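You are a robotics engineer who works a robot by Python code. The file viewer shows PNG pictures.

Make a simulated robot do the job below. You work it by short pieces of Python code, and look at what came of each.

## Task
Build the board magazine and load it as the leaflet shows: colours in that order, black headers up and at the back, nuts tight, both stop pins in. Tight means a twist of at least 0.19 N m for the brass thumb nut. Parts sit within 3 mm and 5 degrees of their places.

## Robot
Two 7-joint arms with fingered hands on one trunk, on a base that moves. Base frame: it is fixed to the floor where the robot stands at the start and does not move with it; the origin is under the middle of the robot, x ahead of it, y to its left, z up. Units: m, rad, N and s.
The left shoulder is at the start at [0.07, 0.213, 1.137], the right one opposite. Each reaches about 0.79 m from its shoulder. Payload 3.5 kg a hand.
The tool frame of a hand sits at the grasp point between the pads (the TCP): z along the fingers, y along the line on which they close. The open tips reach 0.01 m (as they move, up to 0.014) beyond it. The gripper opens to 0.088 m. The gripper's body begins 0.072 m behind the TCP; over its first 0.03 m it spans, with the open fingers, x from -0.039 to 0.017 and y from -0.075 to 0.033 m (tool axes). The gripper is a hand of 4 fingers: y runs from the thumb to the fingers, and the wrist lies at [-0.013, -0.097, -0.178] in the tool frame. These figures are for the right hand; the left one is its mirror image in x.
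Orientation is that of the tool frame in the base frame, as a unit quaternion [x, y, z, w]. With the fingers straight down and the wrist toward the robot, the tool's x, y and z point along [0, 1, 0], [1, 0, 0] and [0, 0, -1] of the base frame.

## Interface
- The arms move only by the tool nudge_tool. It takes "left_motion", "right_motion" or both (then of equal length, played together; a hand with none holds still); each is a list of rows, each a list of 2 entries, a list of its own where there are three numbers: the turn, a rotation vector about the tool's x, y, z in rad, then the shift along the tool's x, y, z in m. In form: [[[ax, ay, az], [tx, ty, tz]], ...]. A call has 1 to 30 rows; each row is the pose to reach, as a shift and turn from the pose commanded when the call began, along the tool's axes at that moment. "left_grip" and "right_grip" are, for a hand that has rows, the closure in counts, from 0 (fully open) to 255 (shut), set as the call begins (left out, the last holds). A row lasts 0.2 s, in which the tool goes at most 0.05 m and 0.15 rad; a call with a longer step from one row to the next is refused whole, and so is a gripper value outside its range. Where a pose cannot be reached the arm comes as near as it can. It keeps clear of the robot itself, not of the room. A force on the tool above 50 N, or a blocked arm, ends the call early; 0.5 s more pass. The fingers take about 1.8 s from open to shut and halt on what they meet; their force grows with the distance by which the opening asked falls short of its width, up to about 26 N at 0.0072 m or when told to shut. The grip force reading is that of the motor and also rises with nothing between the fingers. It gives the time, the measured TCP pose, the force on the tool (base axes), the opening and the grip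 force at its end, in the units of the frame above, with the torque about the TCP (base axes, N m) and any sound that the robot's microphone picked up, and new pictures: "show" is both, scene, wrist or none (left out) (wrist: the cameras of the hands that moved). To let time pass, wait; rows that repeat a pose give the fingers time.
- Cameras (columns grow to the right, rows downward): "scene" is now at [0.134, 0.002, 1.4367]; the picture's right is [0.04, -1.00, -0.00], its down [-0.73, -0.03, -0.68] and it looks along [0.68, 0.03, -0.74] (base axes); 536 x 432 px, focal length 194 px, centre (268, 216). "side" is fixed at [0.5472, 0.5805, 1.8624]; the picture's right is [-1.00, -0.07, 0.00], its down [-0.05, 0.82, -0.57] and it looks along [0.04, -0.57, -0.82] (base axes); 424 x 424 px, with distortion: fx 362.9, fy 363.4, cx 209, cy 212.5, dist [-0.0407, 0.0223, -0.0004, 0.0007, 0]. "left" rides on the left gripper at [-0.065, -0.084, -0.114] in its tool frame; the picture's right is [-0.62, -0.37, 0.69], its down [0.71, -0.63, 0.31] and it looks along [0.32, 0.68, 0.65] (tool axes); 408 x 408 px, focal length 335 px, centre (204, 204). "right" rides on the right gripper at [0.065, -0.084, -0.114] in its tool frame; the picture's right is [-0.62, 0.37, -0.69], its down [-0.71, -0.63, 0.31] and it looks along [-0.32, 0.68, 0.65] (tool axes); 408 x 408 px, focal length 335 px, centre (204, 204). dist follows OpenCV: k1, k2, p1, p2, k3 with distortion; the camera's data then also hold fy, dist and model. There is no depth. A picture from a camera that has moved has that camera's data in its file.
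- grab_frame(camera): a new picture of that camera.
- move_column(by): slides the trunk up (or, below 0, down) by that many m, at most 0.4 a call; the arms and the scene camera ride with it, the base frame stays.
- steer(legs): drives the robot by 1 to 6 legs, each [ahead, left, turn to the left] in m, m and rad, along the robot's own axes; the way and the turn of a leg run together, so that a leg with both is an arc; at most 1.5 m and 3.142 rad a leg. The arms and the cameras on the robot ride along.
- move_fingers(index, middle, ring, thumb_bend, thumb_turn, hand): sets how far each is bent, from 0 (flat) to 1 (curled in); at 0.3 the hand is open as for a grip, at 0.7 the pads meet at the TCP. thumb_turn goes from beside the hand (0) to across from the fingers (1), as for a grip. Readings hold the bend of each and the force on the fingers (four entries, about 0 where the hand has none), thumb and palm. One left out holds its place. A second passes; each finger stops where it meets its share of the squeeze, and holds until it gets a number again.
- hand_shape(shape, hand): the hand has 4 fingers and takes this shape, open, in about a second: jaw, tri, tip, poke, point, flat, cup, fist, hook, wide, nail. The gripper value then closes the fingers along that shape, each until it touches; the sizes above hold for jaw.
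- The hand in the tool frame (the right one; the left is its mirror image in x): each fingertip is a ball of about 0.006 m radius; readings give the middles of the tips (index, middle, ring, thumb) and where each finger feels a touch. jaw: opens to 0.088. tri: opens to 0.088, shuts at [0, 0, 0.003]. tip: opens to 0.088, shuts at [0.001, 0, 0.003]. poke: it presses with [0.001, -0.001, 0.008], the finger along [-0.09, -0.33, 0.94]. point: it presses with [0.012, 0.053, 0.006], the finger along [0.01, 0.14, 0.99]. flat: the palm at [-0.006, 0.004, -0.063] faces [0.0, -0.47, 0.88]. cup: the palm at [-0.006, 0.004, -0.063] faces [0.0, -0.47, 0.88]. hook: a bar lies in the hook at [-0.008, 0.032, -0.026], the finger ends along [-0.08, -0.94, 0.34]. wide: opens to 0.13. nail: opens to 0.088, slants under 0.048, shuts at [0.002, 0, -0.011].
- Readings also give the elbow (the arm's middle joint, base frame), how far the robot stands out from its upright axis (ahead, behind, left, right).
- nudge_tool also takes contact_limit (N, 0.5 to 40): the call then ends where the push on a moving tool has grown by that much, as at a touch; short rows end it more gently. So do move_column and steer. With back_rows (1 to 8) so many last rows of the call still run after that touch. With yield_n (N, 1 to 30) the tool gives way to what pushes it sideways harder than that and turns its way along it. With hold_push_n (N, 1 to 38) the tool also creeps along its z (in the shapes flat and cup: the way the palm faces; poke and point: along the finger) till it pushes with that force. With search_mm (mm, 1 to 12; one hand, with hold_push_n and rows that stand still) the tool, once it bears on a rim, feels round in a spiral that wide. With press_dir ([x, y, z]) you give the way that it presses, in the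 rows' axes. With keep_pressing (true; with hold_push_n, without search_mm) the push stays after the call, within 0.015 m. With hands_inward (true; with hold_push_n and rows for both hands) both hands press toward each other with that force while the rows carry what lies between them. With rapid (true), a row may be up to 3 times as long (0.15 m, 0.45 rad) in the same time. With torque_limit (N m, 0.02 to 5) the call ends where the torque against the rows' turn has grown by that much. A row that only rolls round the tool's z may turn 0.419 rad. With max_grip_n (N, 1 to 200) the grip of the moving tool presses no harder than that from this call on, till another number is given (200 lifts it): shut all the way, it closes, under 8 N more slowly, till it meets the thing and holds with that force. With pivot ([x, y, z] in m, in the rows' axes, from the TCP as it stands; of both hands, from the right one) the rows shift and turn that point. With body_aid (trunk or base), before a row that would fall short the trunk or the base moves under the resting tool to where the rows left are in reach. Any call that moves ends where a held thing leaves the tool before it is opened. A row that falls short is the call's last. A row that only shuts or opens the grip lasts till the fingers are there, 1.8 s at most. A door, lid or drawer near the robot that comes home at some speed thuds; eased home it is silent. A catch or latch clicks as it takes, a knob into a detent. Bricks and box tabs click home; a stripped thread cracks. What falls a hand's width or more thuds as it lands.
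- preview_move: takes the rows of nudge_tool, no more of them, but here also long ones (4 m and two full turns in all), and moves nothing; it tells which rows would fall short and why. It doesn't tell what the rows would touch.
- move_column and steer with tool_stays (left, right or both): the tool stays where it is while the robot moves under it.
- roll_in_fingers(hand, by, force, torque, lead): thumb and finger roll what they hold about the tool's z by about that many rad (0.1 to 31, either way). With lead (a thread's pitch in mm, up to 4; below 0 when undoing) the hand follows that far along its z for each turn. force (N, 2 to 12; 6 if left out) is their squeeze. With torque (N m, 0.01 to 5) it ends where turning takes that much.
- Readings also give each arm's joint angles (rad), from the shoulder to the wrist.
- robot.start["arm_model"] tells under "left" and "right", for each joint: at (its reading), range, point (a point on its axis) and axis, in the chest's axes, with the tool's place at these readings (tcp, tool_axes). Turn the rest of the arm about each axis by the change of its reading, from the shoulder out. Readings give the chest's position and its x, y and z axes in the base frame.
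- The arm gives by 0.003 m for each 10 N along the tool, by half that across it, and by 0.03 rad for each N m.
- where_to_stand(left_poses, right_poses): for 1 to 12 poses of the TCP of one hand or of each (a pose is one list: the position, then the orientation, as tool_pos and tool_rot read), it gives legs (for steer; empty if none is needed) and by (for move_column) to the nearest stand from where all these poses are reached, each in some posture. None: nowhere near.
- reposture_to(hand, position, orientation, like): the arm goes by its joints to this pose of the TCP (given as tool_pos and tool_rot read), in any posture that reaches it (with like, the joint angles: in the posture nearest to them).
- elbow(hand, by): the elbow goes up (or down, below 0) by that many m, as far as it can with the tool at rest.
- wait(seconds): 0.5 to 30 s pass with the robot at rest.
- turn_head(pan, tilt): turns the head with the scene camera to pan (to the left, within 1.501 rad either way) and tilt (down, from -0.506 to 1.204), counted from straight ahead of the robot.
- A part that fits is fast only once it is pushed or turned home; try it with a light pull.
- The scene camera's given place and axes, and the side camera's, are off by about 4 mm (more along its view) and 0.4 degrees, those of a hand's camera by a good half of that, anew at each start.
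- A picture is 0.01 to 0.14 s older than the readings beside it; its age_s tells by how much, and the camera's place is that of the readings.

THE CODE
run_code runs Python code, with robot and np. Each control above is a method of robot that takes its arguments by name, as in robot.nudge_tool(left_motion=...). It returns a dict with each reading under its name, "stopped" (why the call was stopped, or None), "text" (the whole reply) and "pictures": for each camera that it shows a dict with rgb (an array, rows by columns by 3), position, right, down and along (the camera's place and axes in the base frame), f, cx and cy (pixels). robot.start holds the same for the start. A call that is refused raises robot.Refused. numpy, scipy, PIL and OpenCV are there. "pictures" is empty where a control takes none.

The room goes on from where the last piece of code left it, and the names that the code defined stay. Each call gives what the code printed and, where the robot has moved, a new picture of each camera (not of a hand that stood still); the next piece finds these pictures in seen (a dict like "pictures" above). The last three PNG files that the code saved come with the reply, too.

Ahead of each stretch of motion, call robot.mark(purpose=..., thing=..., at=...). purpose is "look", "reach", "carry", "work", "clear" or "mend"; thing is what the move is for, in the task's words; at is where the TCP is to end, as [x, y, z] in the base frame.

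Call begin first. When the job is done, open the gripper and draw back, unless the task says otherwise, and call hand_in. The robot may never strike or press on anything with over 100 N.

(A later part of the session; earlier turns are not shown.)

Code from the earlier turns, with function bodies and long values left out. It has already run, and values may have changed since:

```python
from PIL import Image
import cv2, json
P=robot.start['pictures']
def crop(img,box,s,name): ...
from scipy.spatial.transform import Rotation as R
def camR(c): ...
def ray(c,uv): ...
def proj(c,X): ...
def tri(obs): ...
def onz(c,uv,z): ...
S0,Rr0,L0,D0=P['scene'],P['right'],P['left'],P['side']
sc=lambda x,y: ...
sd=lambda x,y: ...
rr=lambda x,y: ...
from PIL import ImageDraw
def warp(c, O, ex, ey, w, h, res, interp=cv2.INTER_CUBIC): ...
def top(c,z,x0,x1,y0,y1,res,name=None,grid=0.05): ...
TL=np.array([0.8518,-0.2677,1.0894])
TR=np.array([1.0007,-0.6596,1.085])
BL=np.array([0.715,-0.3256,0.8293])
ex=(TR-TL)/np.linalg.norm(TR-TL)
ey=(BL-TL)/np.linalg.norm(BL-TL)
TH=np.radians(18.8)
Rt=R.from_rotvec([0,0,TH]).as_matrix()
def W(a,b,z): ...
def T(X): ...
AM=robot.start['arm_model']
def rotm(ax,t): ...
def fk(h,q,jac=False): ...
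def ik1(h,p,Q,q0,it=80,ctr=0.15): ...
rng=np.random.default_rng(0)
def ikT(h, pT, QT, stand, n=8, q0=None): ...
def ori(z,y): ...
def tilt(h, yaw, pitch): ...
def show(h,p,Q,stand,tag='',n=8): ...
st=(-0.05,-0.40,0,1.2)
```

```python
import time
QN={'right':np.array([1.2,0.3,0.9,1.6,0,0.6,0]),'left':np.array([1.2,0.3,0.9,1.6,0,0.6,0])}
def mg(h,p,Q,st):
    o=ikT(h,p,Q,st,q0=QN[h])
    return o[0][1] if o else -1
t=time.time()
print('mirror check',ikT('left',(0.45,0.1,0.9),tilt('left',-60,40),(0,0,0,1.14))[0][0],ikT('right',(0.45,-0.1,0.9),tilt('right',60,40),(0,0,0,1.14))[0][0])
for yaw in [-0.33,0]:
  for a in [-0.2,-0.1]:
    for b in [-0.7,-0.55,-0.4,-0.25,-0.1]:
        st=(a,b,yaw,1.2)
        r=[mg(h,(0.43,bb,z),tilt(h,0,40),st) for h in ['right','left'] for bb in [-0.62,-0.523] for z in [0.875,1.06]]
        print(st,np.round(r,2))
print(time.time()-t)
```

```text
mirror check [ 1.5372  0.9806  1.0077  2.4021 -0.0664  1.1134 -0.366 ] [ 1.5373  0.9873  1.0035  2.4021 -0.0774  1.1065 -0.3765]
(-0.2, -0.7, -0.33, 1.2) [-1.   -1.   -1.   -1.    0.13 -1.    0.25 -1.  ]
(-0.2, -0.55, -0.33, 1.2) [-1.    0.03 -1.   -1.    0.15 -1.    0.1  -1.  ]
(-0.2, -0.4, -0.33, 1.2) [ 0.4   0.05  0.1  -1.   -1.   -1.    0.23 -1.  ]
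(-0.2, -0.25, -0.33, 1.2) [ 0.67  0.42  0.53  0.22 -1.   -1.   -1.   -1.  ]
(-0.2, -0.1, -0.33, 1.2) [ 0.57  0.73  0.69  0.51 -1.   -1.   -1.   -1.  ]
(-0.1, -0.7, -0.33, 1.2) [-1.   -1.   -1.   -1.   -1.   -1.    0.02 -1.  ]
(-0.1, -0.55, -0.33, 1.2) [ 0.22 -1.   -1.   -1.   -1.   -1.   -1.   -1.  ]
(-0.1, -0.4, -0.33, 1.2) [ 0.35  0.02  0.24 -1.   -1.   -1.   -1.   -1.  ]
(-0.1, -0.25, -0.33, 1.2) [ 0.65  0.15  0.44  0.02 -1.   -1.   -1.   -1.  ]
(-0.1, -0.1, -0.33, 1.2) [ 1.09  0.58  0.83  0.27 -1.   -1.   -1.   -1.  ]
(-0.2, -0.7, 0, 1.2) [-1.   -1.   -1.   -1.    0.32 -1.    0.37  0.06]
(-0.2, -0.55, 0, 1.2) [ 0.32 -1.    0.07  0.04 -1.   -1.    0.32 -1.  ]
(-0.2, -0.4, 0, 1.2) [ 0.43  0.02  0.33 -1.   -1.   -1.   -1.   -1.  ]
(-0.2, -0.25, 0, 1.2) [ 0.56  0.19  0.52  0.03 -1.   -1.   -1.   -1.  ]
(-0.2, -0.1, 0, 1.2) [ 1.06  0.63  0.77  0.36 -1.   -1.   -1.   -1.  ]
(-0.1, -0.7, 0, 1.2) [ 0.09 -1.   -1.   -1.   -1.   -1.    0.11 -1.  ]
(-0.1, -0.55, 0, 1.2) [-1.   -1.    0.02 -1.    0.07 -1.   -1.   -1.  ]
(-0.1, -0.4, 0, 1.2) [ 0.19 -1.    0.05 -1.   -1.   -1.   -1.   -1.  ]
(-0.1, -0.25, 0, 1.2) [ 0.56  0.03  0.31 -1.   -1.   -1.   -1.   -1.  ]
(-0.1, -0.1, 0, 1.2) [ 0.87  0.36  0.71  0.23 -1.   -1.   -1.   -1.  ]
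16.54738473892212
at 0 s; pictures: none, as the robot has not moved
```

```python
for cz in [1.137,1.25]:
  for st in [(0,0,-0.33,cz),(0,-0.1,-0.33,cz),(-0.05,-0.1,-0.33,cz),(0.0,-0.1,-0.6,cz)]:
    r=[mg('right',(0.43,bb,z),tilt('right',0,42),st) for bb in [-0.62,-0.523] for z in [0.875,1.06]]
    r+=[mg('right',(0.556,-0.177,0.862),tilt('right',85,42),st),mg('right',(0.512,0.0,0.862),tilt('right',75,42),st),mg('right',(0.60,0.23,0.862),tilt('right',95,42),st),mg('right',(0.405,-0.30,0.862),tilt('right',51,42),st),mg('right',(0.545,-0.28,0.862),tilt('right',-48,42),st),mg('left',(0.545,-0.28,0.862),tilt('left',-48,42),st)]
    print(st,np.round(r,2))
def topT(c,z,a0,a1,b0,b1,res,name=None,grid=0.05,gain=1):
    A=warp(c,W(a1,b1,z),W(0,-1,0),W(-1,0,0),b1-b0,a1-a0,res)
    if gain!=1: A=(255*(A/255.)**(1/gain)).astype(np.uint8)
    im=Image.fromarray(A); d=ImageDraw.Draw(im)
    if grid:
        for x in np.arange(np.ceil(a0/grid)*grid,a1,grid):
            for y in np.arange(np.ceil(b0/grid)*grid,b1,grid):
                u,v=(b1-y)/res,(a1-x)/res
                d.line([u-3,v,u+3,v],fill=(0,255,255));d.line([u,v-3,u,v+3],fill=(0,255,255))
            d.text((2,(a1-x)/res-5),'%.3f'%x,fill=(255,0,0))
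        for y in np.arange(np.ceil(b0/grid)*grid,b1,grid): d.text(((b1-y)/res-12,2),'%.3f'%y,fill=(255,0,0))
    if name: im.save(name)
    return im
topT(D0,0.876,0.33,0.95,-0.6,0.1,0.0005,'a.png',0.05,1.6)
topT(S0,0.876,0.33,0.95,-0.6,0.35,0.0006,'b.png',0.05,1.6)
crop(L0['rgb'],(204,0,408,204),6,'c.png')
```

```text
(0, 0, -0.33, 1.137) [ 0.9   0.59  0.63  0.43  0.87  0.57 -1.    0.33 -1.    0.34]
(0, -0.1, -0.33, 1.137) [ 0.63  0.42  0.14  0.13  0.68  0.26 -1.    0.23 -1.    0.38]
(-0.05, -0.1, -0.33, 1.137) [ 0.82  0.45  0.3   0.16  0.52  0.16 -1.    0.4  -1.    0.53]
(0.0, -0.1, -0.6, 1.137) [ 0.86  0.49  0.38  0.3   0.24 -1.   -1.    0.44 -1.    0.25]
(0, 0, -0.33, 1.25) [ 1.18  0.83  0.88  0.56  0.73  0.5  -1.    0.64 -1.    0.21]
(0, -0.1, -0.33, 1.25) [ 0.88  0.55  0.71  0.09  0.56  0.2  -1.    0.56 -1.    0.6 ]
(-0.05, -0.1, -0.33, 1.25) [ 1.07  0.6   0.79  0.18  0.36  0.05 -1.    0.71 -1.    0.58]
(0.0, -0.1, -0.6, 1.25) [ 0.96  0.63  0.82  0.28  0.08 -1.   -1.    0.74 -1.    0.45]
at 0 s; pictures: a.png, b.png, c.png
```

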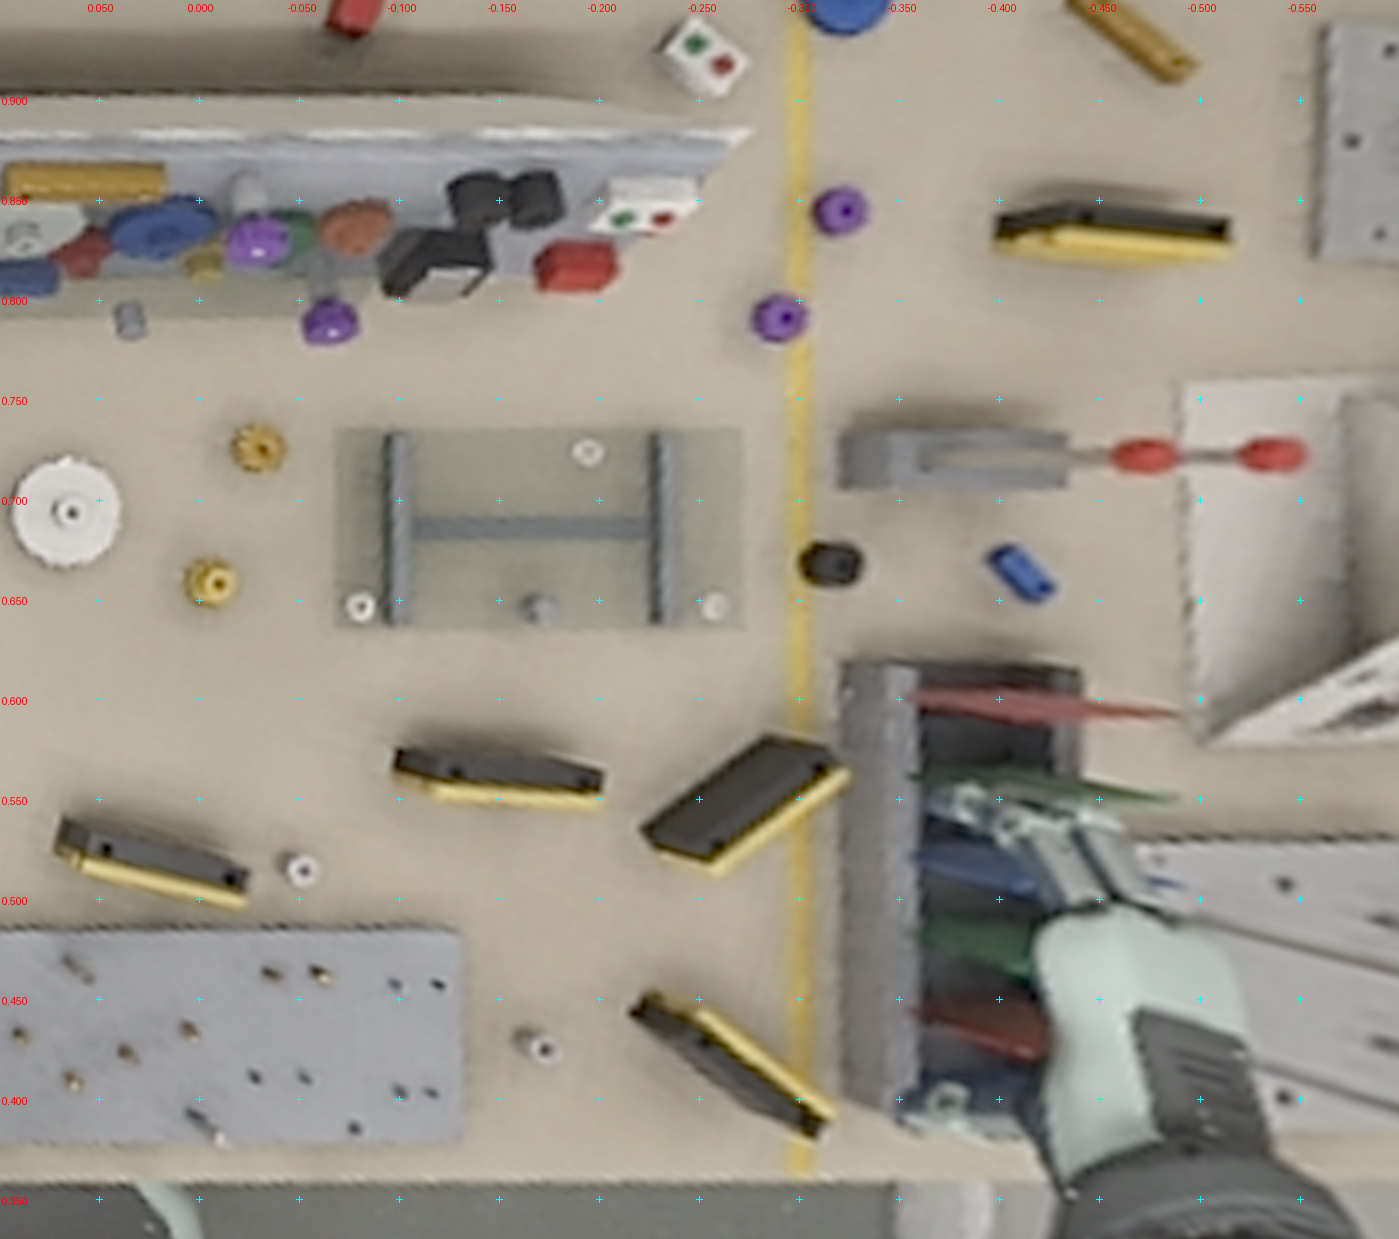

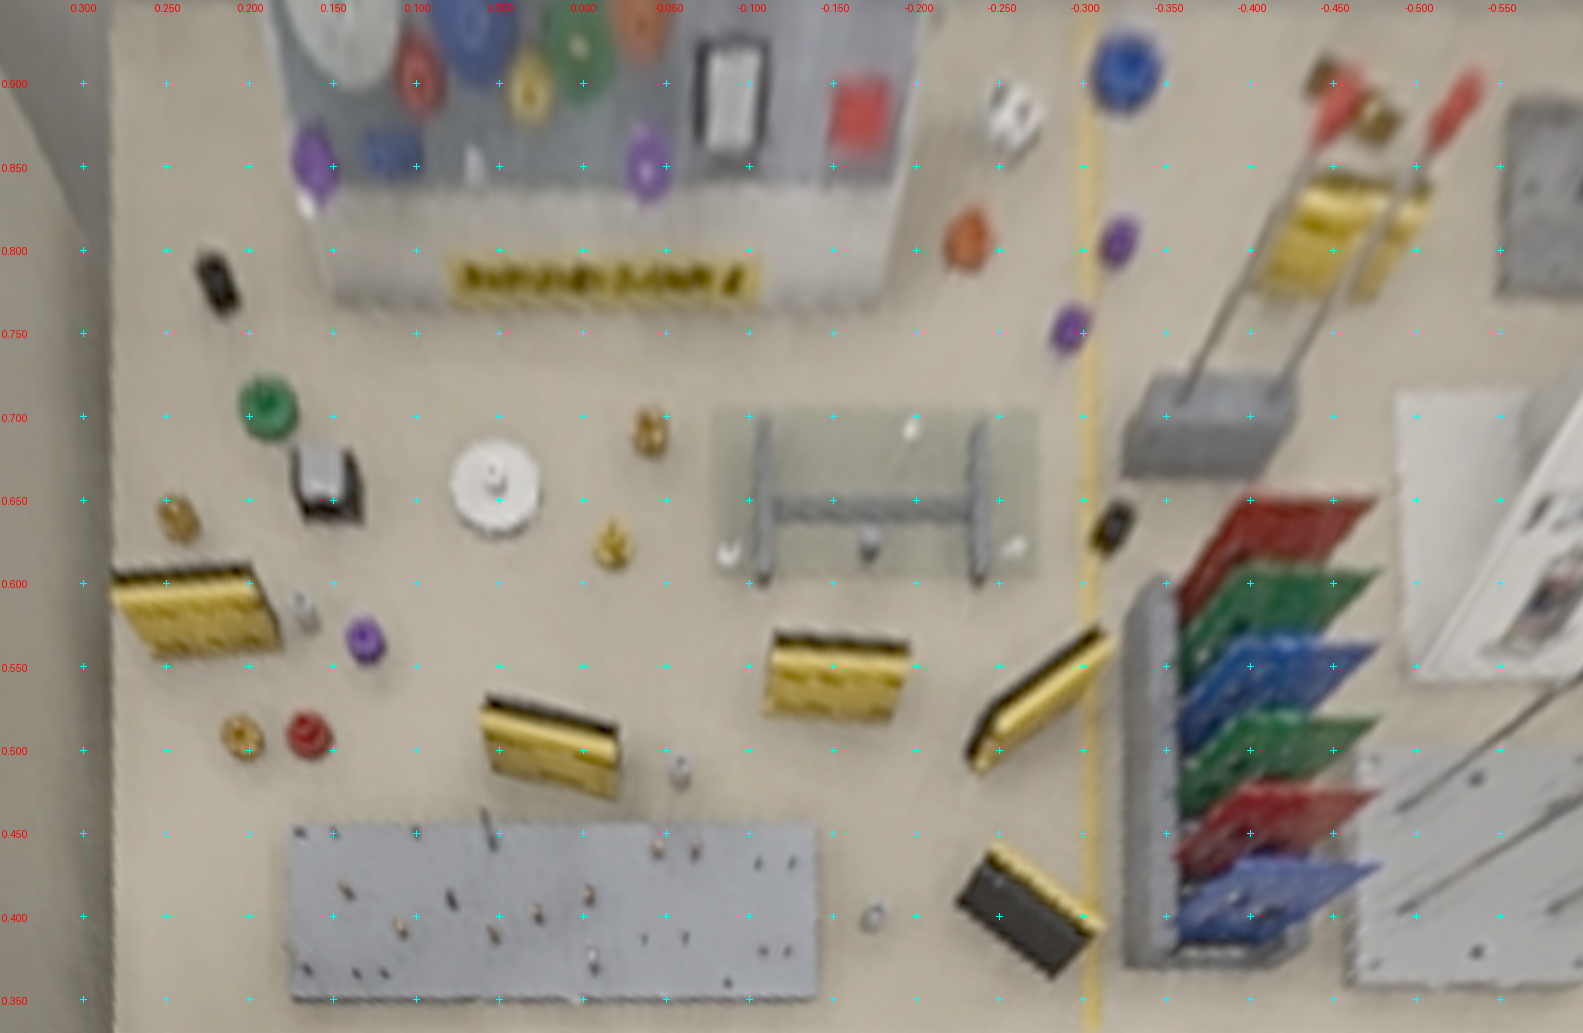

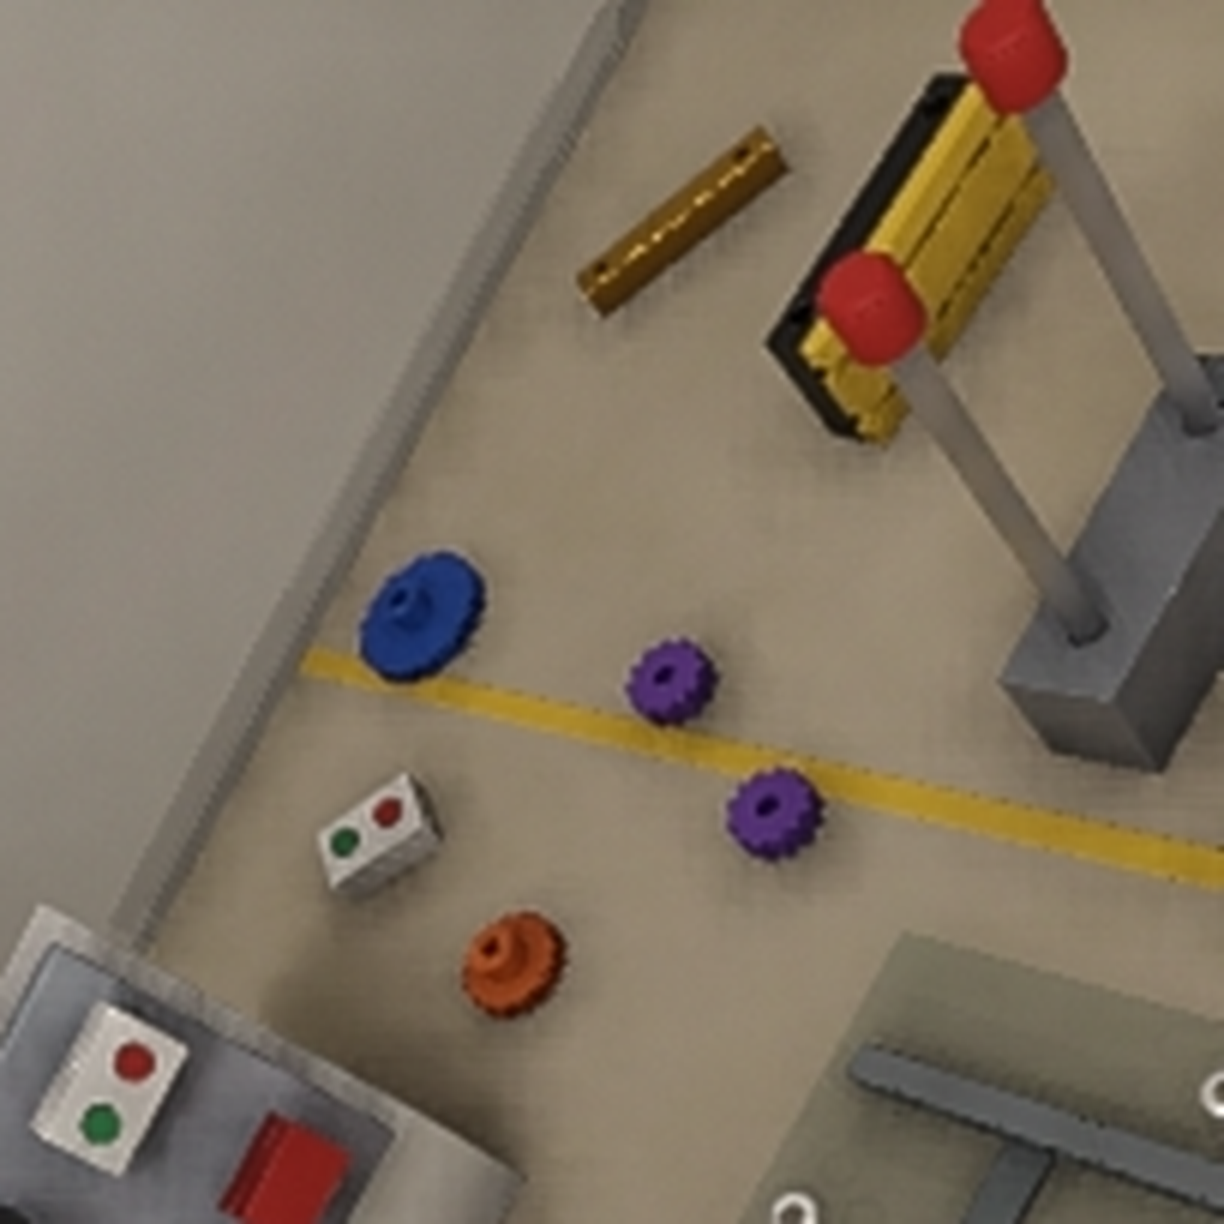

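```python
CAM={'right':(np.array([0.065,-0.084,-0.114]),None),'left':(np.array([-0.065,-0.084,-0.114]),None)}
st0=robot.start
def poseof(r,h): return np.array(r[h+'_tool_pos']),R.from_quat(r[h+'_tool_rot']).as_matrix()
for h in ['right','left']:
    p,Q=poseof(st0,h); c=P[h]
    CAM[h]=(Q.T@(c['position']-p),Q.T@camR(c)); print(h,CAM[h])
def vcam(h,p,Q):
    M=Q@CAM[h][1]
    return dict(position=p+Q@CAM[h][0],right=M[:,0],down=M[:,1],along=M[:,2],f=335.,cx=204.,cy=204.)
mask=np.zeros((408,408),np.uint8)
cv2.fillPoly(mask,[np.array([(200,190),(240,162),(300,149),(330,149),(408,186),(408,408),(365,408),(343,325),(250,363),(180,390),(120,408),(100,395),(112,358),(197,308),(217,278),(258,240),(212,228)])],1)
def vis(c,X,m=8):
    uv=proj(c,X); ok=(uv.min(-1)>m)&(uv.max(-1)<408-m)
    i=np.clip(uv.astype(int),0,407); return ok&(mask[i[...,1],i[...,0]]==0)
LF=lambda u,v: TL+u*ex+v*ey
need=np.array([LF(u,v) for u in np.linspace(0.21,0.41,6) for v in np.linspace(0.12,0.29,6)])
rods=np.array([[0.625,-0.3403,1.004],[0.5645,-0.3604,1.004],[0.6562,-0.4305,1.004],[0.5963,-0.4515,1.004]])
p0,Q0=poseof(st0,'right'); best=[]
rng=np.random.default_rng(1)
for k in range(30000):
    Q=R.from_rotvec(rng.normal(0,0.45,3)+[0,0,0.4]).as_matrix()@Q0
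    p=np.array([rng.uniform(0.55,0.8),rng.uniform(-0.65,-0.3),rng.uniform(1.06,1.2)])
    w=p+Q@np.array([-0.013,-0.097,-0.178])
    if np.linalg.norm(w-[0.07,-0.213,1.137])>0.575: continue
    c=vcam('right',p,Q); v=vis(c,need)
    if v.mean()<0.97: continue
    area=cv2.contourArea(proj(c,need[[0,5,35,30]]).astype(np.float32))
    best.append((area,p,Q,vis(c,rods).sum(),np.linalg.norm(R.from_matrix(Q@Q0.T).as_rotvec())))
best.sort(key=lambda b:-b[0])
for b in best[:14]:
    print(round(np.sqrt(0.2*0.17/b[0])*1000,2),b[1],b[3],round(b[4],2),R.from_matrix(b[2]@Q0.T).as_rotvec(),round(mg('right',T(b[1]),Rt.T@b[2],(0,0,-TH,1.137)),2))
```

```text
right (array([ 0.0656, -0.0847, -0.1142]), array([[-0.6207, -0.7143, -0.3233],
       [ 0.3685, -0.6297,  0.6838],
       [-0.6921,  0.3053,  0.6541]]))
left (array([-0.0651, -0.083 , -0.1152]), array([[-0.6206,  0.7152,  0.3214],
       [-0.3703, -0.6286,  0.6839],
       [ 0.6912,  0.3054,  0.655 ]]))
1.11 [ 0.6739 -0.5967  1.0723] 0 1.01 [-0.8149 -0.2589  0.5326] 0.71
1.22 [ 0.66   -0.5807  1.088 ] 0 0.92 [-0.7994 -0.1102  0.4374] 0.7
1.22 [ 0.6757 -0.5455  1.0626] 0 0.8 [-0.7836  0.049   0.1258] 0.67
1.22 [ 0.6528 -0.5852  1.0739] 0 0.77 [-0.5198 -0.3254  0.4605] 0.7
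1.25 [ 0.6322 -0.6127  1.0899] 0 0.54 [-0.4216 -0.2411  0.2437] 0.64
1.25 [ 0.6008 -0.6334  1.0795] 0 0.95 [-0.7959 -0.2675  0.4397] 0.47
1.25 [ 0.6035 -0.6464  1.0759] 0 0.59 [-0.4856 -0.1746  0.2788] 0.63
1.28 [ 0.657  -0.5535  1.0861] 0 0.4 [-0.0898 -0.1138 -0.3689] 0.62
1.28 [ 0.6999 -0.5028  1.1001] 0 1.3 [-1.1357  0.0525  0.6302] 0.58
1.29 [ 0.6364 -0.5695  1.0756] 0 0.82 [-0.6897 -0.2338  0.3843] 0.53
1.29 [ 0.6527 -0.562   1.0868] 0 0.92 [-0.6183 -0.2236  0.645 ] 0.72
1.32 [ 0.686  -0.5032  1.0912] 0 0.49 [-0.3285 -0.3135  0.1799] 0.67
1.33 [ 0.6562 -0.5366  1.0647] 0 0.32 [-0.2215 -0.1408 -0.1882] 0.7
1.33 [ 0.6283 -0.5695  1.0909] 0 0.46 [-0.4569  0.0165  0.0673] 0.69
at 0 s; pictures: none, as the robot has not moved
```

```python
from scipy.spatial.transform import Slerp
last=robot.start
LOG=[]
def upd(r):
    global last
    last=r; LOG.append(r); return r
def cur(h):
    p,Q=poseof(last,h); return T(p),Rt.T@Q
def densify(p0,Q0,wps,blend=0.04):
    ps=[np.array(p0,float)]+[np.array(w[0],float) for w in wps]; Qs=[Q0]
    for w in wps: Qs.append(Qs[-1] if w[1] is None else w[1])
    pts=[ps[0]];rs=[R.from_matrix(Q0)]
    def lerp(i,s): return ps[i]+(ps[i+1]-ps[i])*s, R.from_rotvec(s*R.from_matrix(Qs[i+1]@Qs[i].T).as_rotvec())*R.from_matrix(Qs[i])
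    n=len(ps)-1;L=[np.linalg.norm(ps[i+1]-ps[i])+1e-9 for i in range(n)]
    bl=[0]+[min(blend,0.45*L[i],0.45*L[i+1]) for i in range(n-1)]+[0]
    for i in range(n):
        s0,s1=bl[i]/L[i],1-bl[i+1]/L[i]
        for s in np.linspace(s0,s1,30)[1:]:
            a,b=lerp(i,s);pts.append(a);rs.append(b)
        if i<n-1:
            A,ra=lerp(i,s1);B,rb=lerp(i+1,bl[i+1]/L[i+1]);rc=R.from_matrix(Qs[i+1])
            sl=lambda x,y,t:R.from_rotvec(t*(y*x.inv()).as_rotvec())*x
            for t in np.linspace(0,1,15)[1:]:
                pts.append((1-t)**2*A+2*t*(1-t)*ps[i+1]+t*t*B);rs.append(sl(sl(ra,rc,t),sl(rc,rb,t),t))
    return np.array(pts),R.concatenate(rs)
def plan(p0,Q0,wps,v=0.04,w=0.125,blend=0.04,n=None):
    pts,rs=densify(p0,Q0,wps,blend)
    c=np.maximum(np.linalg.norm(np.diff(pts,axis=0),axis=1)/v,(rs[1:]*rs[:-1].inv()).magnitude()/w)+1e-9
    s=np.r_[0,np.cumsum(c)]
    if n is None: n=max(2,int(np.ceil(s[-1]+1.5)))
    sp=np.ones(n)
    if n>=4: sp[0]=sp[-1]=0.45; sp[1]=sp[-2]=0.85
    u=np.cumsum(sp)/sp.sum()*s[-1]; u[-1]=s[-1]
    return np.stack([np.interp(u,s,pts[:,k]) for k in range(3)],1),Slerp(s,rs)(u).as_matrix()
def torows(p0,Q0,pp,QQ): return [[R.from_matrix(Q0.T@Q).as_rotvec().tolist(),(Q0.T@(p-p0)).tolist()] for p,Q in zip(pp,QQ)]
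def rep(r,hs):
    for h in hs:
        p,Q=poseof(r,h)
        print(h,'t%.1f'%r['time'],'T',T(p),'F',np.round(T(r[h+'_wrist_force']),1),'M',np.round(T(r[h+'_wrist_torque']),2),'w',r[h+'_gripper_width'],'gf',r[h+'_finger_force'],'ff',r[h+'_finger forces'],'q',np.round(r[h+'_joint angles'],2),'stopped:',r['stopped'])
    ex_=[l for l in r['text'].split('\n') if l.split(':')[0] not in robot.start or l.startswith('stopped')]
    if ex_: print('   ',' | '.join(ex_))
def go(h,wps,v=0.04,w=0.125,blend=0.04,grip=None,preview=False,hold=0,**kw):
    p0,Q0=cur(h); pp,QQ=plan(p0,Q0,wps,v,w,blend)
    if hold: pp=np.r_[pp,[pp[-1]]*hold];QQ=np.r_[QQ,[QQ[-1]]*hold]
    if preview:
        idx=np.unique(np.round(np.linspace(0,len(pp)-1,min(30,len(pp)))).astype(int))
        print(len(pp),'rows;',robot.preview_move(**{h+'_motion':torows(p0,Q0,pp[idx],QQ[idx])})['text']); return
    for i in range(0,len(pp),30):
        a={h+'_motion':torows(p0,Q0,pp[i:i+30],QQ[i:i+30])}
        if grip is not None and i==0: a[h+'_grip']=int(grip)
        r=upd(robot.nudge_tool(**a,**kw))
        if r['stopped']: break
        p0,Q0=pp[i:i+30][-1],QQ[i:i+30][-1]
    rep(r,[h]); p,Q=cur(h); print('    err mm',np.round((p-pp[-1])*1000,1),'deg',np.round(np.degrees(R.from_matrix(Q@QQ[-1].T).as_rotvec()),2))
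    return r
def mark(purpose,thing,pT): robot.mark(purpose=purpose,thing=thing,at=[float(x) for x in W(*pT)])
Ql=R.from_rotvec([-0.6,-0.25,0.42]).as_matrix()@Q0; pl=np.array([0.665,-0.595,1.08])
c=vcam('right',pl,Ql); print(vis(c,need).mean(),proj(c,need[[0,5,35,30]]),proj(c,np.array([LF(0.01,0.2),LF(0.01,0.29),LF(0.1,0.29)])))
go('right',[(T(pl)+[-0.05,0.05,0.04],Rt.T@Ql),(T(pl),None)],preview=True)
```

```text
0.9444444444444444 [[167.3851  72.4673]
 [ -9.1216  96.6685]
 [ 54.5017 251.8635]
 [183.3291 225.006 ]] [[  12.0632 -232.8074]
 [-144.3519 -233.1962]
 [ -68.4693  -48.0974]]
11 rows; every row is in reach
right fingertips at the last pose, as now bent (base frame): [[0.705, -0.568, 1.081], [0.71, -0.579, 1.089], [0.713, -0.588, 1.1], [0.618, -0.616, 1.075]]
at 0 s; pictures: scene, side
```

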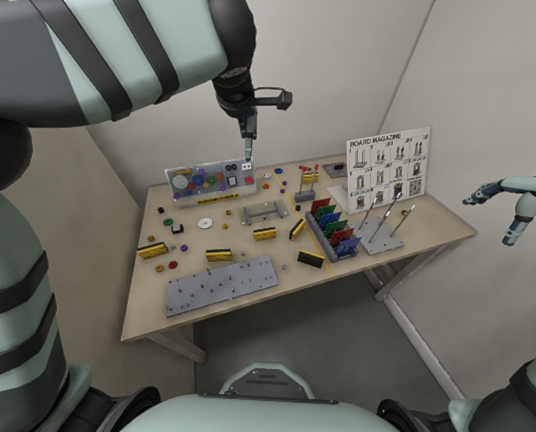

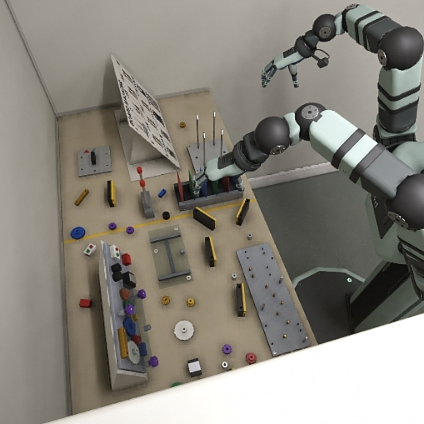

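```python
Ql=R.from_rotvec([-0.815,-0.259,0.533]).as_matrix()@Q0; pl=np.array([0.674,-0.597,1.075])
mark('look','leaflet',T(pl))
r=go('right',[(T(pl),Rt.T@Ql)],show='both')
print(r['text'])
R1=r['pictures']['right']; S1=r['pictures']['scene']
Image.fromarray(warp(R1,LF(0.1,0.02),ex,ey,0.33,0.29,0.00025)).save('a.png')
```

```text
right t3.5 T [ 0.4434 -0.7784  1.0757] F [-0.1  0.6 -0.3] M [0.03 0.01 0.02] w 0.0877 gf 0.1 ff [0.0, 0.1, 0.1, 0.1, 0.1, 0.0] q [ 2.05  0.46 -0.92  0.67 -0.8  -0.03 -0.67] stopped: None
    right joints allow a turn about the tool's z of: [1.92, 0.0]
    err mm [-2.3  3.9  0.7] deg [-0.06 -0.17 -0.15]
time: 3.5
left_tool_pos: [0.559, 0.0576, 1.2083]
left_tool_rot: [0.707, 0.708, 0.001, -0.001]
left_wrist_force: [0.9, 0.3, 0.0]
left_wrist_torque: [0.04, -0.03, 0.0]
left_gripper_width: 0.0878
left_finger_force: 0.1
left_shape: jaw
left_bend: [0.3, 0.3, 0.3, 0.3, 0.97]
left_finger forces: [0.0, 0.0, 0.0, 0.0, 0.0, 0.0]
left_fingertips: [[-0.0052, 0.0495, 0.002], [0.0092, 0.0493, 0.0029], [0.0232, 0.0498, 0.0006], [0.0001, -0.0501, 0.0013]]
left_joint angles: [2.637, 0.061, 0.88, 1.274, 1.044, -0.586, -0.349]
left_elbow: [0.2283, 0.2086, 1.3859]
right_tool_pos: [0.6706, -0.594, 1.0757]
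right_tool_rot: [0.44, 0.798, -0.189, 0.365]
right_wrist_force: [-0.3, 0.5, -0.3]
right_wrist_torque: [0.03, 0.02, 0.02]
right_gripper_width: 0.0877
right_finger_force: 0.1
right_shape: jaw
right_bend: [0.3, 0.3, 0.3, 0.3, 0.97]
right_finger forces: [0.0, 0.1, 0.1, 0.1, 0.1, 0.0]
right_fingertips: [[0.0043, 0.0493, 0.0013], [-0.0092, 0.0498, 0.0031], [-0.0227, 0.05, -0.0004], [-0.0002, -0.0504, 0.0006]]
right_joint angles: [2.053, 0.456, -0.922, 0.667, -0.796, -0.03, -0.67]
right_elbow: [0.3033, -0.3664, 1.2381]
right joints allow a turn about the tool's z of: [1.92, 0.0]
trunk travel left (down, up): [-0.7, 0.14]
robot x, y, heading: [0.0002, 0.0002, 0.0]
stands out: [0.73, 0.265, 0.281, 0.633]
chest position: [0.0037, -0.0017, 1.1371]
chest axes: [[1.0, 0.0, -0.0034], [0.0, 1.0, 0.0011], [0.0034, -0.0011, 1.0]]
head pan, tilt: [0.04, 0.824]
at 3 s; pictures: scene, right, side, a.png
```

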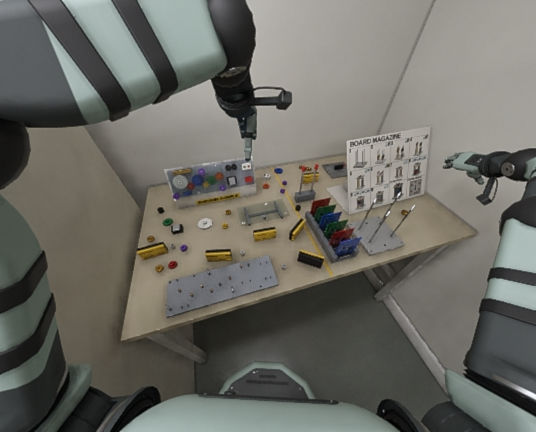

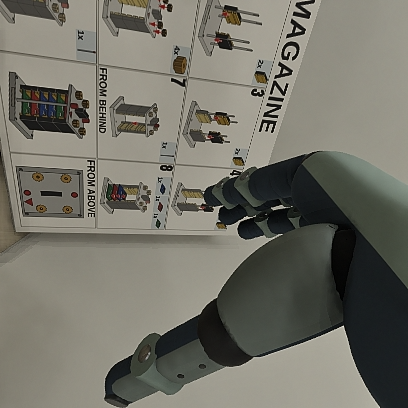

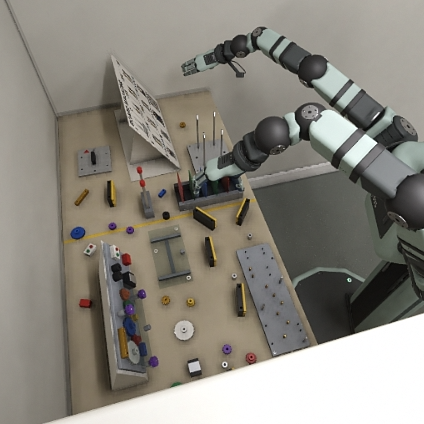

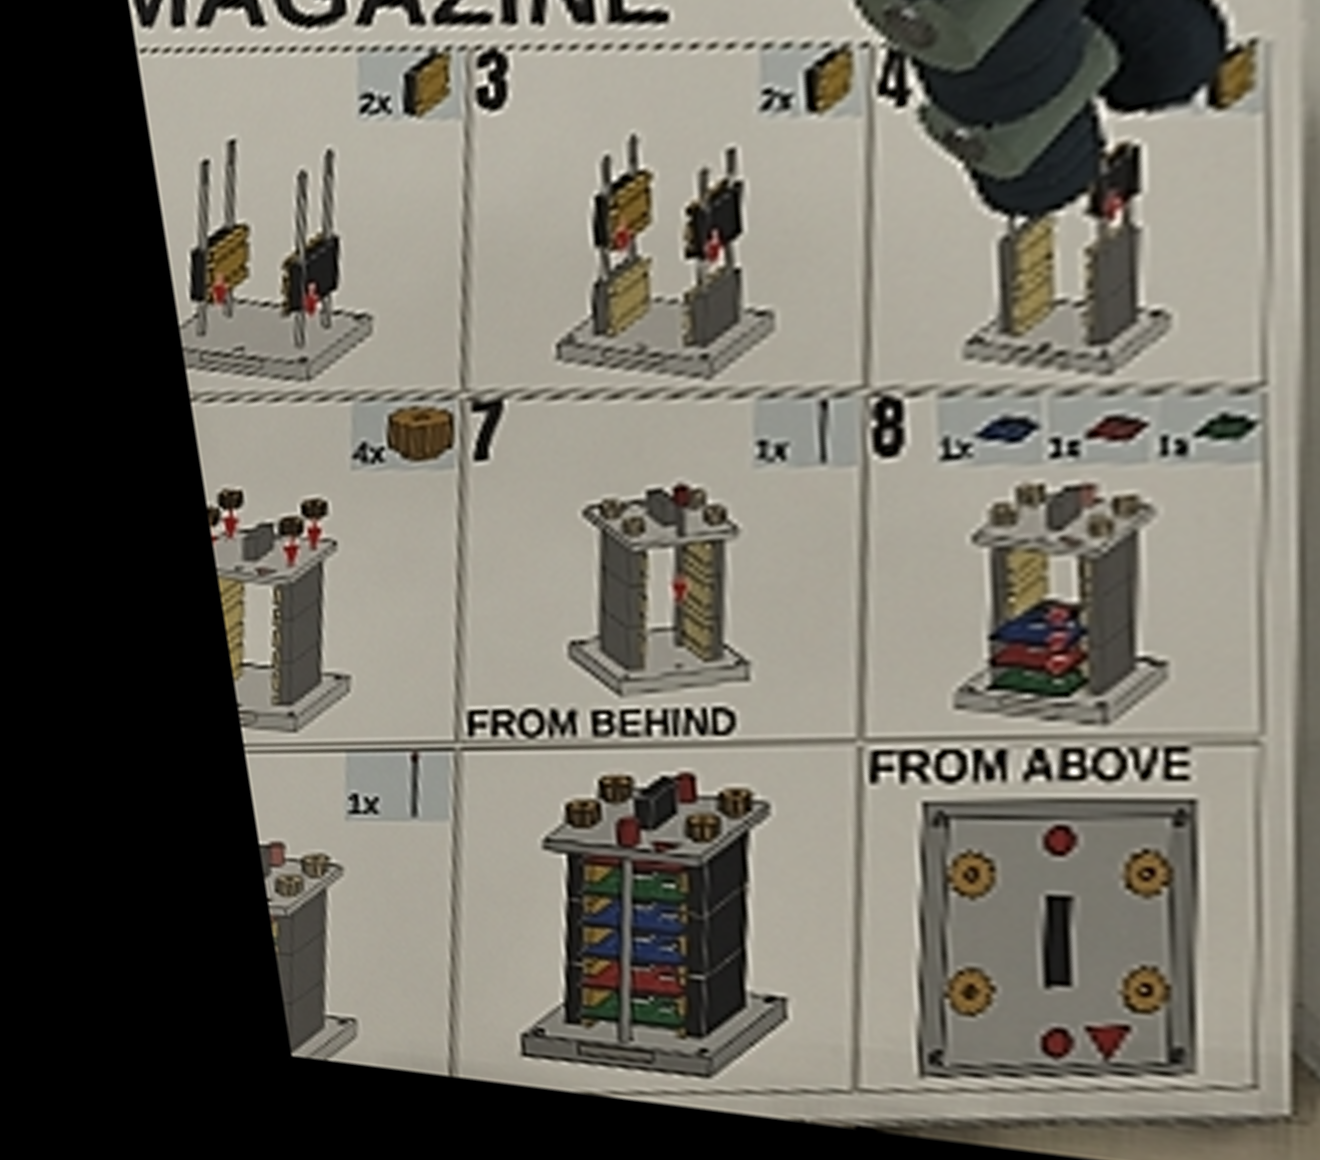

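```python
def down(yaw,lean=0):
    # fingers down, thumb->fingers heading yaw (deg, table frame); lean: turn about tool y
    y_=np.radians(yaw); return ori([0,0,-1],[np.cos(y_),np.sin(y_),0])@R.from_rotvec([0,np.radians(lean),0]).as_matrix()
print('cabinet foot',T(onz(S0,(196,365),0)),T(onz(S0,(195,395),0)),'right wall',T(onz(S0,(385,300),0)),T(onz(S0,(470,400),0)))
def mg2(h,p,Q,st):
    best=-1
    for q0 in [QN[h],np.array([2.6,0.1,0.9,1.3,1.0,-0.6,-0.3]),np.array([2.6,0.1,-1.2,1.8,-1.1,-0.5,-0.2])]:
        o=ikT(h,p,Q,st,q0=q0)
        if o: best=max(best,o[0][1])
    return round(best,2)
for st in [(0,0,-0.33,1.137),(0,0,-0.33,1.27),(0.05,-0.3,0,1.27),(0.1,-0.36,0,1.27),(0.05,-0.2,-0.2,1.27)]:
    print(st)
    for h in ['right','left']:
        print(' ',h,'mag y+90',[mg2(h,(0.45,b,z),down(90),st) for b in (-0.523,-0.62) for z in (0.9,1.05)],'mag y-90',[mg2(h,(0.45,b,z),down(-90),st) for b in (-0.523,-0.62) for z in (0.9,1.05)],
          'G1-5',[mg2(h,(a,b,0.862),down(y),st) for a,b,y in [(0.414,-0.277,-35),(0.545,-0.285,42),(0.56,-0.16,-4),(0.515,0.018,-13),(0.6,0.24,3)]])
```

```text
cabinet foot [0.3724 0.3303 0.    ] [0.24   0.3412 0.    ] right wall [ 0.3684 -0.9896  0.    ] [-0.2013 -1.0739  0.    ]
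(0, 0, -0.33, 1.137)
  right mag y+90 [-1, -1, -1, -1] mag y-90 [np.float64(0.53), np.float64(0.45), np.float64(0.47), np.float64(0.41)] G1-5 [np.float64(0.41), np.float64(0.71), np.float64(0.25), -1, -1]
  left mag y+90 [-1, -1, -1, -1] mag y-90 [-1, -1, -1, -1] G1-5 [np.float64(0.09), -1, np.float64(0.27), np.float64(0.4), np.float64(0.54)]
(0, 0, -0.33, 1.27)
  right mag y+90 [-1, -1, -1, -1] mag y-90 [np.float64(0.4), np.float64(0.51), np.float64(0.5), np.float64(0.47)] G1-5 [np.float64(0.55), np.float64(0.6), np.float64(0.17), -1, -1]
  left mag y+90 [-1, -1, -1, -1] mag y-90 [-1, -1, -1, -1] G1-5 [-1, -1, np.float64(0.09), np.float64(0.65), np.float64(0.86)]
(0.05, -0.3, 0, 1.27)
  right mag y+90 [np.float64(0.71), np.float64(0.45), np.float64(0.87), np.float64(0.4)] mag y-90 [np.float64(0.29), np.float64(0.13), np.float64(0.27), np.float64(0.15)] G1-5 [-1, np.float64(0.58), -1, -1, -1]
  left mag y+90 [-1, -1, -1, -1] mag y-90 [-1, np.float64(0.11), -1, -1] G1-5 [np.float64(0.43), -1, np.float64(0.77), np.float64(0.7), np.float64(0.82)]
(0.1, -0.36, 0, 1.27)
  right mag y+90 [np.float64(0.47), np.float64(0.25), np.float64(0.58), np.float64(0.25)] mag y-90 [np.float64(0.1), np.float64(0.25), np.float64(0.35), np.float64(0.08)] G1-5 [-1, np.float64(0.41), -1, -1, -1]
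  left mag y+90 [-1, -1, -1, -1] mag y-90 [np.float64(0.23), np.float64(0.33), -1, -1] G1-5 [np.float64(0.22), np.float64(0.19), np.float64(0.56), np.float64(0.65), np.float64(0.74)]
(0.05, -0.2, -0.2, 1.27)
  right mag y+90 [np.float64(0.92), np.float64(0.65), np.float64(0.93), np.float64(0.73)] mag y-90 [np.float64(0.26), np.float64(0.03), np.float64(0.26), np.float64(0.2)] G1-5 [np.float64(0.02), np.float64(0.58), -1, -1, -1]
  left mag y+90 [-1, -1, -1, -1] mag y-90 [-1, -1, -1, -1] G1-5 [np.float64(0.51), -1, np.float64(0.73), np.float64(0.47), np.float64(1.09)]
at 3 s; pictures: none, as the robot has not moved
```

```python
def seg(a,b,r,n=None):
    a=np.array(a,float);b=np.array(b,float);n=n or max(2,int(np.linalg.norm(b-a)/(0.6*r))+1)
    return [np.r_[a+(b-a)*t,r] for t in np.linspace(0,1,n)]
def handsph(h,op=0.04):
    S=[];y=op/2+0.006
    for x in (0.005,-0.009,-0.023):
        xx=x*1.4+0.002
        S+=seg((x,y,0.002),(xx,0.03+0.4*y,-0.028),0.008)+seg((xx,0.03+0.4*y,-0.028),(xx,0.024,-0.06),0.009)
    S+=seg((0,-y,0.002),(0,-0.025-0.45*y,-0.04),0.009)+seg((0,-0.025-0.45*y,-0.04),(-0.003,-0.035,-0.08),0.014)
    for x in (0.0,-0.022): S+=seg((x,0.012,-0.068),(x,-0.04,-0.1),0.018)
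    S+=seg((-0.013,-0.05,-0.115),(-0.013,-0.097,-0.178),0.034)
    S+=[np.array([0.069,-0.092,-0.122,0.02])]+seg((0.06,-0.095,-0.125),(0.01,-0.07,-0.135),0.012)
    S=np.array(S)
    if h=='left': S[:,0]*=-1
    return S
def dbox(X,lo,hi):
    d=np.maximum(np.array(lo)-X,X-np.array(hi)); return np.linalg.norm(np.maximum(d,0),axis=-1)+np.minimum(d.max(-1),0)
def dcyl(X,a,b,r,z1):
    dr=np.hypot(X[...,0]-a,X[...,1]-b)-r;dz=X[...,2]-z1
    return np.hypot(np.maximum(dr,0),np.maximum(dz,0))+np.minimum(np.maximum(dr,dz),0)
lTL,lTR,lBL=T(TL),T(TR),T(BL)
le1=(lTR-lTL)/np.linalg.norm(lTR-lTL);le2=(lBL-lTL);le2-=le1*(le1@le2);lh=np.linalg.norm(le2);le2/=lh;LM=np.array([le1,le2,np.cross(le1,le2)]).T
OBS={'leaf':lambda X:dbox((X-lTL)@LM,(0,0,-0.002),(0.42,lh,0.004)),
 'prop':lambda X:dbox(X,(0.68,-0.9,0.8),(0.775,-0.6,1.0)),
 'pin1':lambda X:dcyl(X,0.718,-0.366,0.008,1.008),'pin2':lambda X:dcyl(X,0.719,-0.423,0.008,1.008),
 'sample':lambda X:dbox(X,(0.8,-0.2,0.8),(0.92,0.18,0.99)),
 'mag':lambda X:dbox(X,(0.41,-0.63,0.8),(0.492,-0.515,1.005)),
 'rack':lambda X:dbox(X,(0.385,-0.44,0.8),(0.62,-0.335,0.92)),
 'table':lambda X:dbox(X,(0.342,-0.97,0.79),(1.02,0.31,0.828)),
 'back':lambda X:1.03-X[...,0],'cab':lambda X:0.33-X[...,1],'rwall':lambda X:X[...,1]+0.985}
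def clear(S,skip=()):
    d={k:(f(S[:,:3])-S[:,3]).min() for k,f in OBS.items() if k not in skip}; k=min(d,key=d.get); return round(d[k],3),k
def handS(h,p,Q,op=0.04):
    S=handsph(h,op); return np.c_[np.array(p)+S[:,:3]@Q.T,S[:,3]]
def armS(pts): return np.array(seg(pts[5],pts[4],0.036)+seg(pts[4],pts[3],0.046)+seg(pts[3],pts[1],0.055))
print('G6 hand-only clearance')
for h in ['left','right']:
    for lean in range(-75,76,15):
        Q=down(-2,lean); out=[]
        for db in (-0.015,0,0.015):
            p=(0.833,-0.476+db,0.862); out.append(clear(handS(h,p,Q),('table',)))
        print(h,lean,'z',np.round(Q[:,2],2),out,clear(handS(h,p,Q))) 
```

```text
G6 hand-only clearance
left -75 z [-0.03 -0.97 -0.26] [(np.float64(0.006), 'pin1'), (np.float64(-0.001), 'pin1'), (np.float64(-0.0), 'pin1')] (np.float64(-0.0), 'pin1')
left -60 z [-0.03 -0.87 -0.5 ] [(np.float64(-0.003), 'pin2'), (np.float64(0.005), 'pin2'), (np.float64(0.005), 'pin1')] (np.float64(0.005), 'pin1')
left -45 z [-0.02 -0.71 -0.71] [(np.float64(-0.016), 'pin1'), (np.float64(-0.006), 'pin1'), (np.float64(-0.004), 'pin2')] (np.float64(-0.004), 'pin2')
left -30 z [-0.02 -0.5  -0.87] [(np.float64(-0.012), 'pin1'), (np.float64(-0.019), 'pin1'), (np.float64(-0.019), 'pin1')] (np.float64(-0.019), 'pin1')
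left -15 z [-0.01 -0.26 -0.97] [(np.float64(-0.008), 'pin2'), (np.float64(-0.008), 'pin2'), (np.float64(-0.003), 'pin2')] (np.float64(-0.003), 'pin2')
left 0 z [ 0.  0. -1.] [(np.float64(0.021), 'pin2'), (np.float64(0.009), 'pin2'), (np.float64(-0.0), 'pin2')] (np.float64(-0.0), 'pin2')
left 15 z [ 0.01  0.26 -0.97] [(np.float64(-0.006), 'prop'), (np.float64(0.007), 'leaf'), (np.float64(0.017), 'leaf')] (np.float64(0.017), 'leaf')
left 30 z [ 0.02  0.5  -0.87] [(np.float64(-0.028), 'prop'), (np.float64(-0.013), 'prop'), (np.float64(0.002), 'prop')] (np.float64(0.002), 'prop')
left 45 z [ 0.02  0.71 -0.71] [(np.float64(-0.043), 'prop'), (np.float64(-0.028), 'prop'), (np.float64(-0.013), 'prop')] (np.float64(-0.013), 'prop')
left 60 z [ 0.03  0.87 -0.5 ] [(np.float64(-0.069), 'prop'), (np.float64(-0.054), 'prop'), (np.float64(-0.039), 'prop')] (np.float64(-0.039), 'prop')
left 75 z [ 0.03  0.97 -0.26] [(np.float64(-0.079), 'prop'), (np.float64(-0.075), 'prop'), (np.float64(-0.06), 'prop')] (np.float64(-0.06), 'prop')
right -75 z [-0.03 -0.97 -0.26] [(np.float64(0.003), 'pin1'), (np.float64(0.012), 'pin1'), (np.float64(0.022), 'pin1')] (np.float64(-0.021), 'table')
right -60 z [-0.03 -0.87 -0.5 ] [(np.float64(-0.007), 'pin1'), (np.float64(0.002), 'pin1'), (np.float64(0.011), 'pin1')] (np.float64(0.011), 'pin1')
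right -45 z [-0.02 -0.71 -0.71] [(np.float64(-0.019), 'pin1'), (np.float64(-0.018), 'pin1'), (np.float64(-0.009), 'pin1')] (np.float64(-0.009), 'pin1')
right -30 z [-0.02 -0.5  -0.87] [(np.float64(-0.013), 'pin2'), (np.float64(-0.004), 'pin2'), (np.float64(-0.012), 'pin1')] (np.float64(-0.012), 'pin1')
right -15 z [-0.01 -0.26 -0.97] [(np.float64(0.007), 'pin2'), (np.float64(-0.0), 'pin2'), (np.float64(-0.006), 'pin2')] (np.float64(-0.006), 'pin2')
right 0 z [ 0.  0. -1.] [(np.float64(-0.003), 'pin2'), (np.float64(0.003), 'pin2'), (np.float64(0.006), 'pin1')] (np.float64(0.006), 'pin1')
right 15 z [ 0.01  0.26 -0.97] [(np.float64(0.003), 'leaf'), (np.float64(-0.0), 'pin2'), (np.float64(-0.005), 'pin2')] (np.float64(-0.005), 'pin2')
right 30 z [ 0.02  0.5  -0.87] [(np.float64(-0.018), 'prop'), (np.float64(-0.005), 'prop'), (np.float64(0.009), 'prop')] (np.float64(0.009), 'prop')
right 45 z [ 0.02  0.71 -0.71] [(np.float64(-0.055), 'prop'), (np.float64(-0.042), 'prop'), (np.float64(-0.027), 'prop')] (np.float64(-0.027), 'prop')
right 60 z [ 0.03  0.87 -0.5 ] [(np.float64(-0.079), 'prop'), (np.float64(-0.067), 'prop'), (np.float64(-0.052), 'prop')] (np.float64(-0.052), 'prop')
right 75 z [ 0.03  0.97 -0.26] [(np.float64(-0.079), 'prop'), (np.float64(-0.079), 'prop'), (np.float64(-0.067), 'prop')] (np.float64(-0.067), 'prop')
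at 3 s; pictures: none, as the robot has not moved
```

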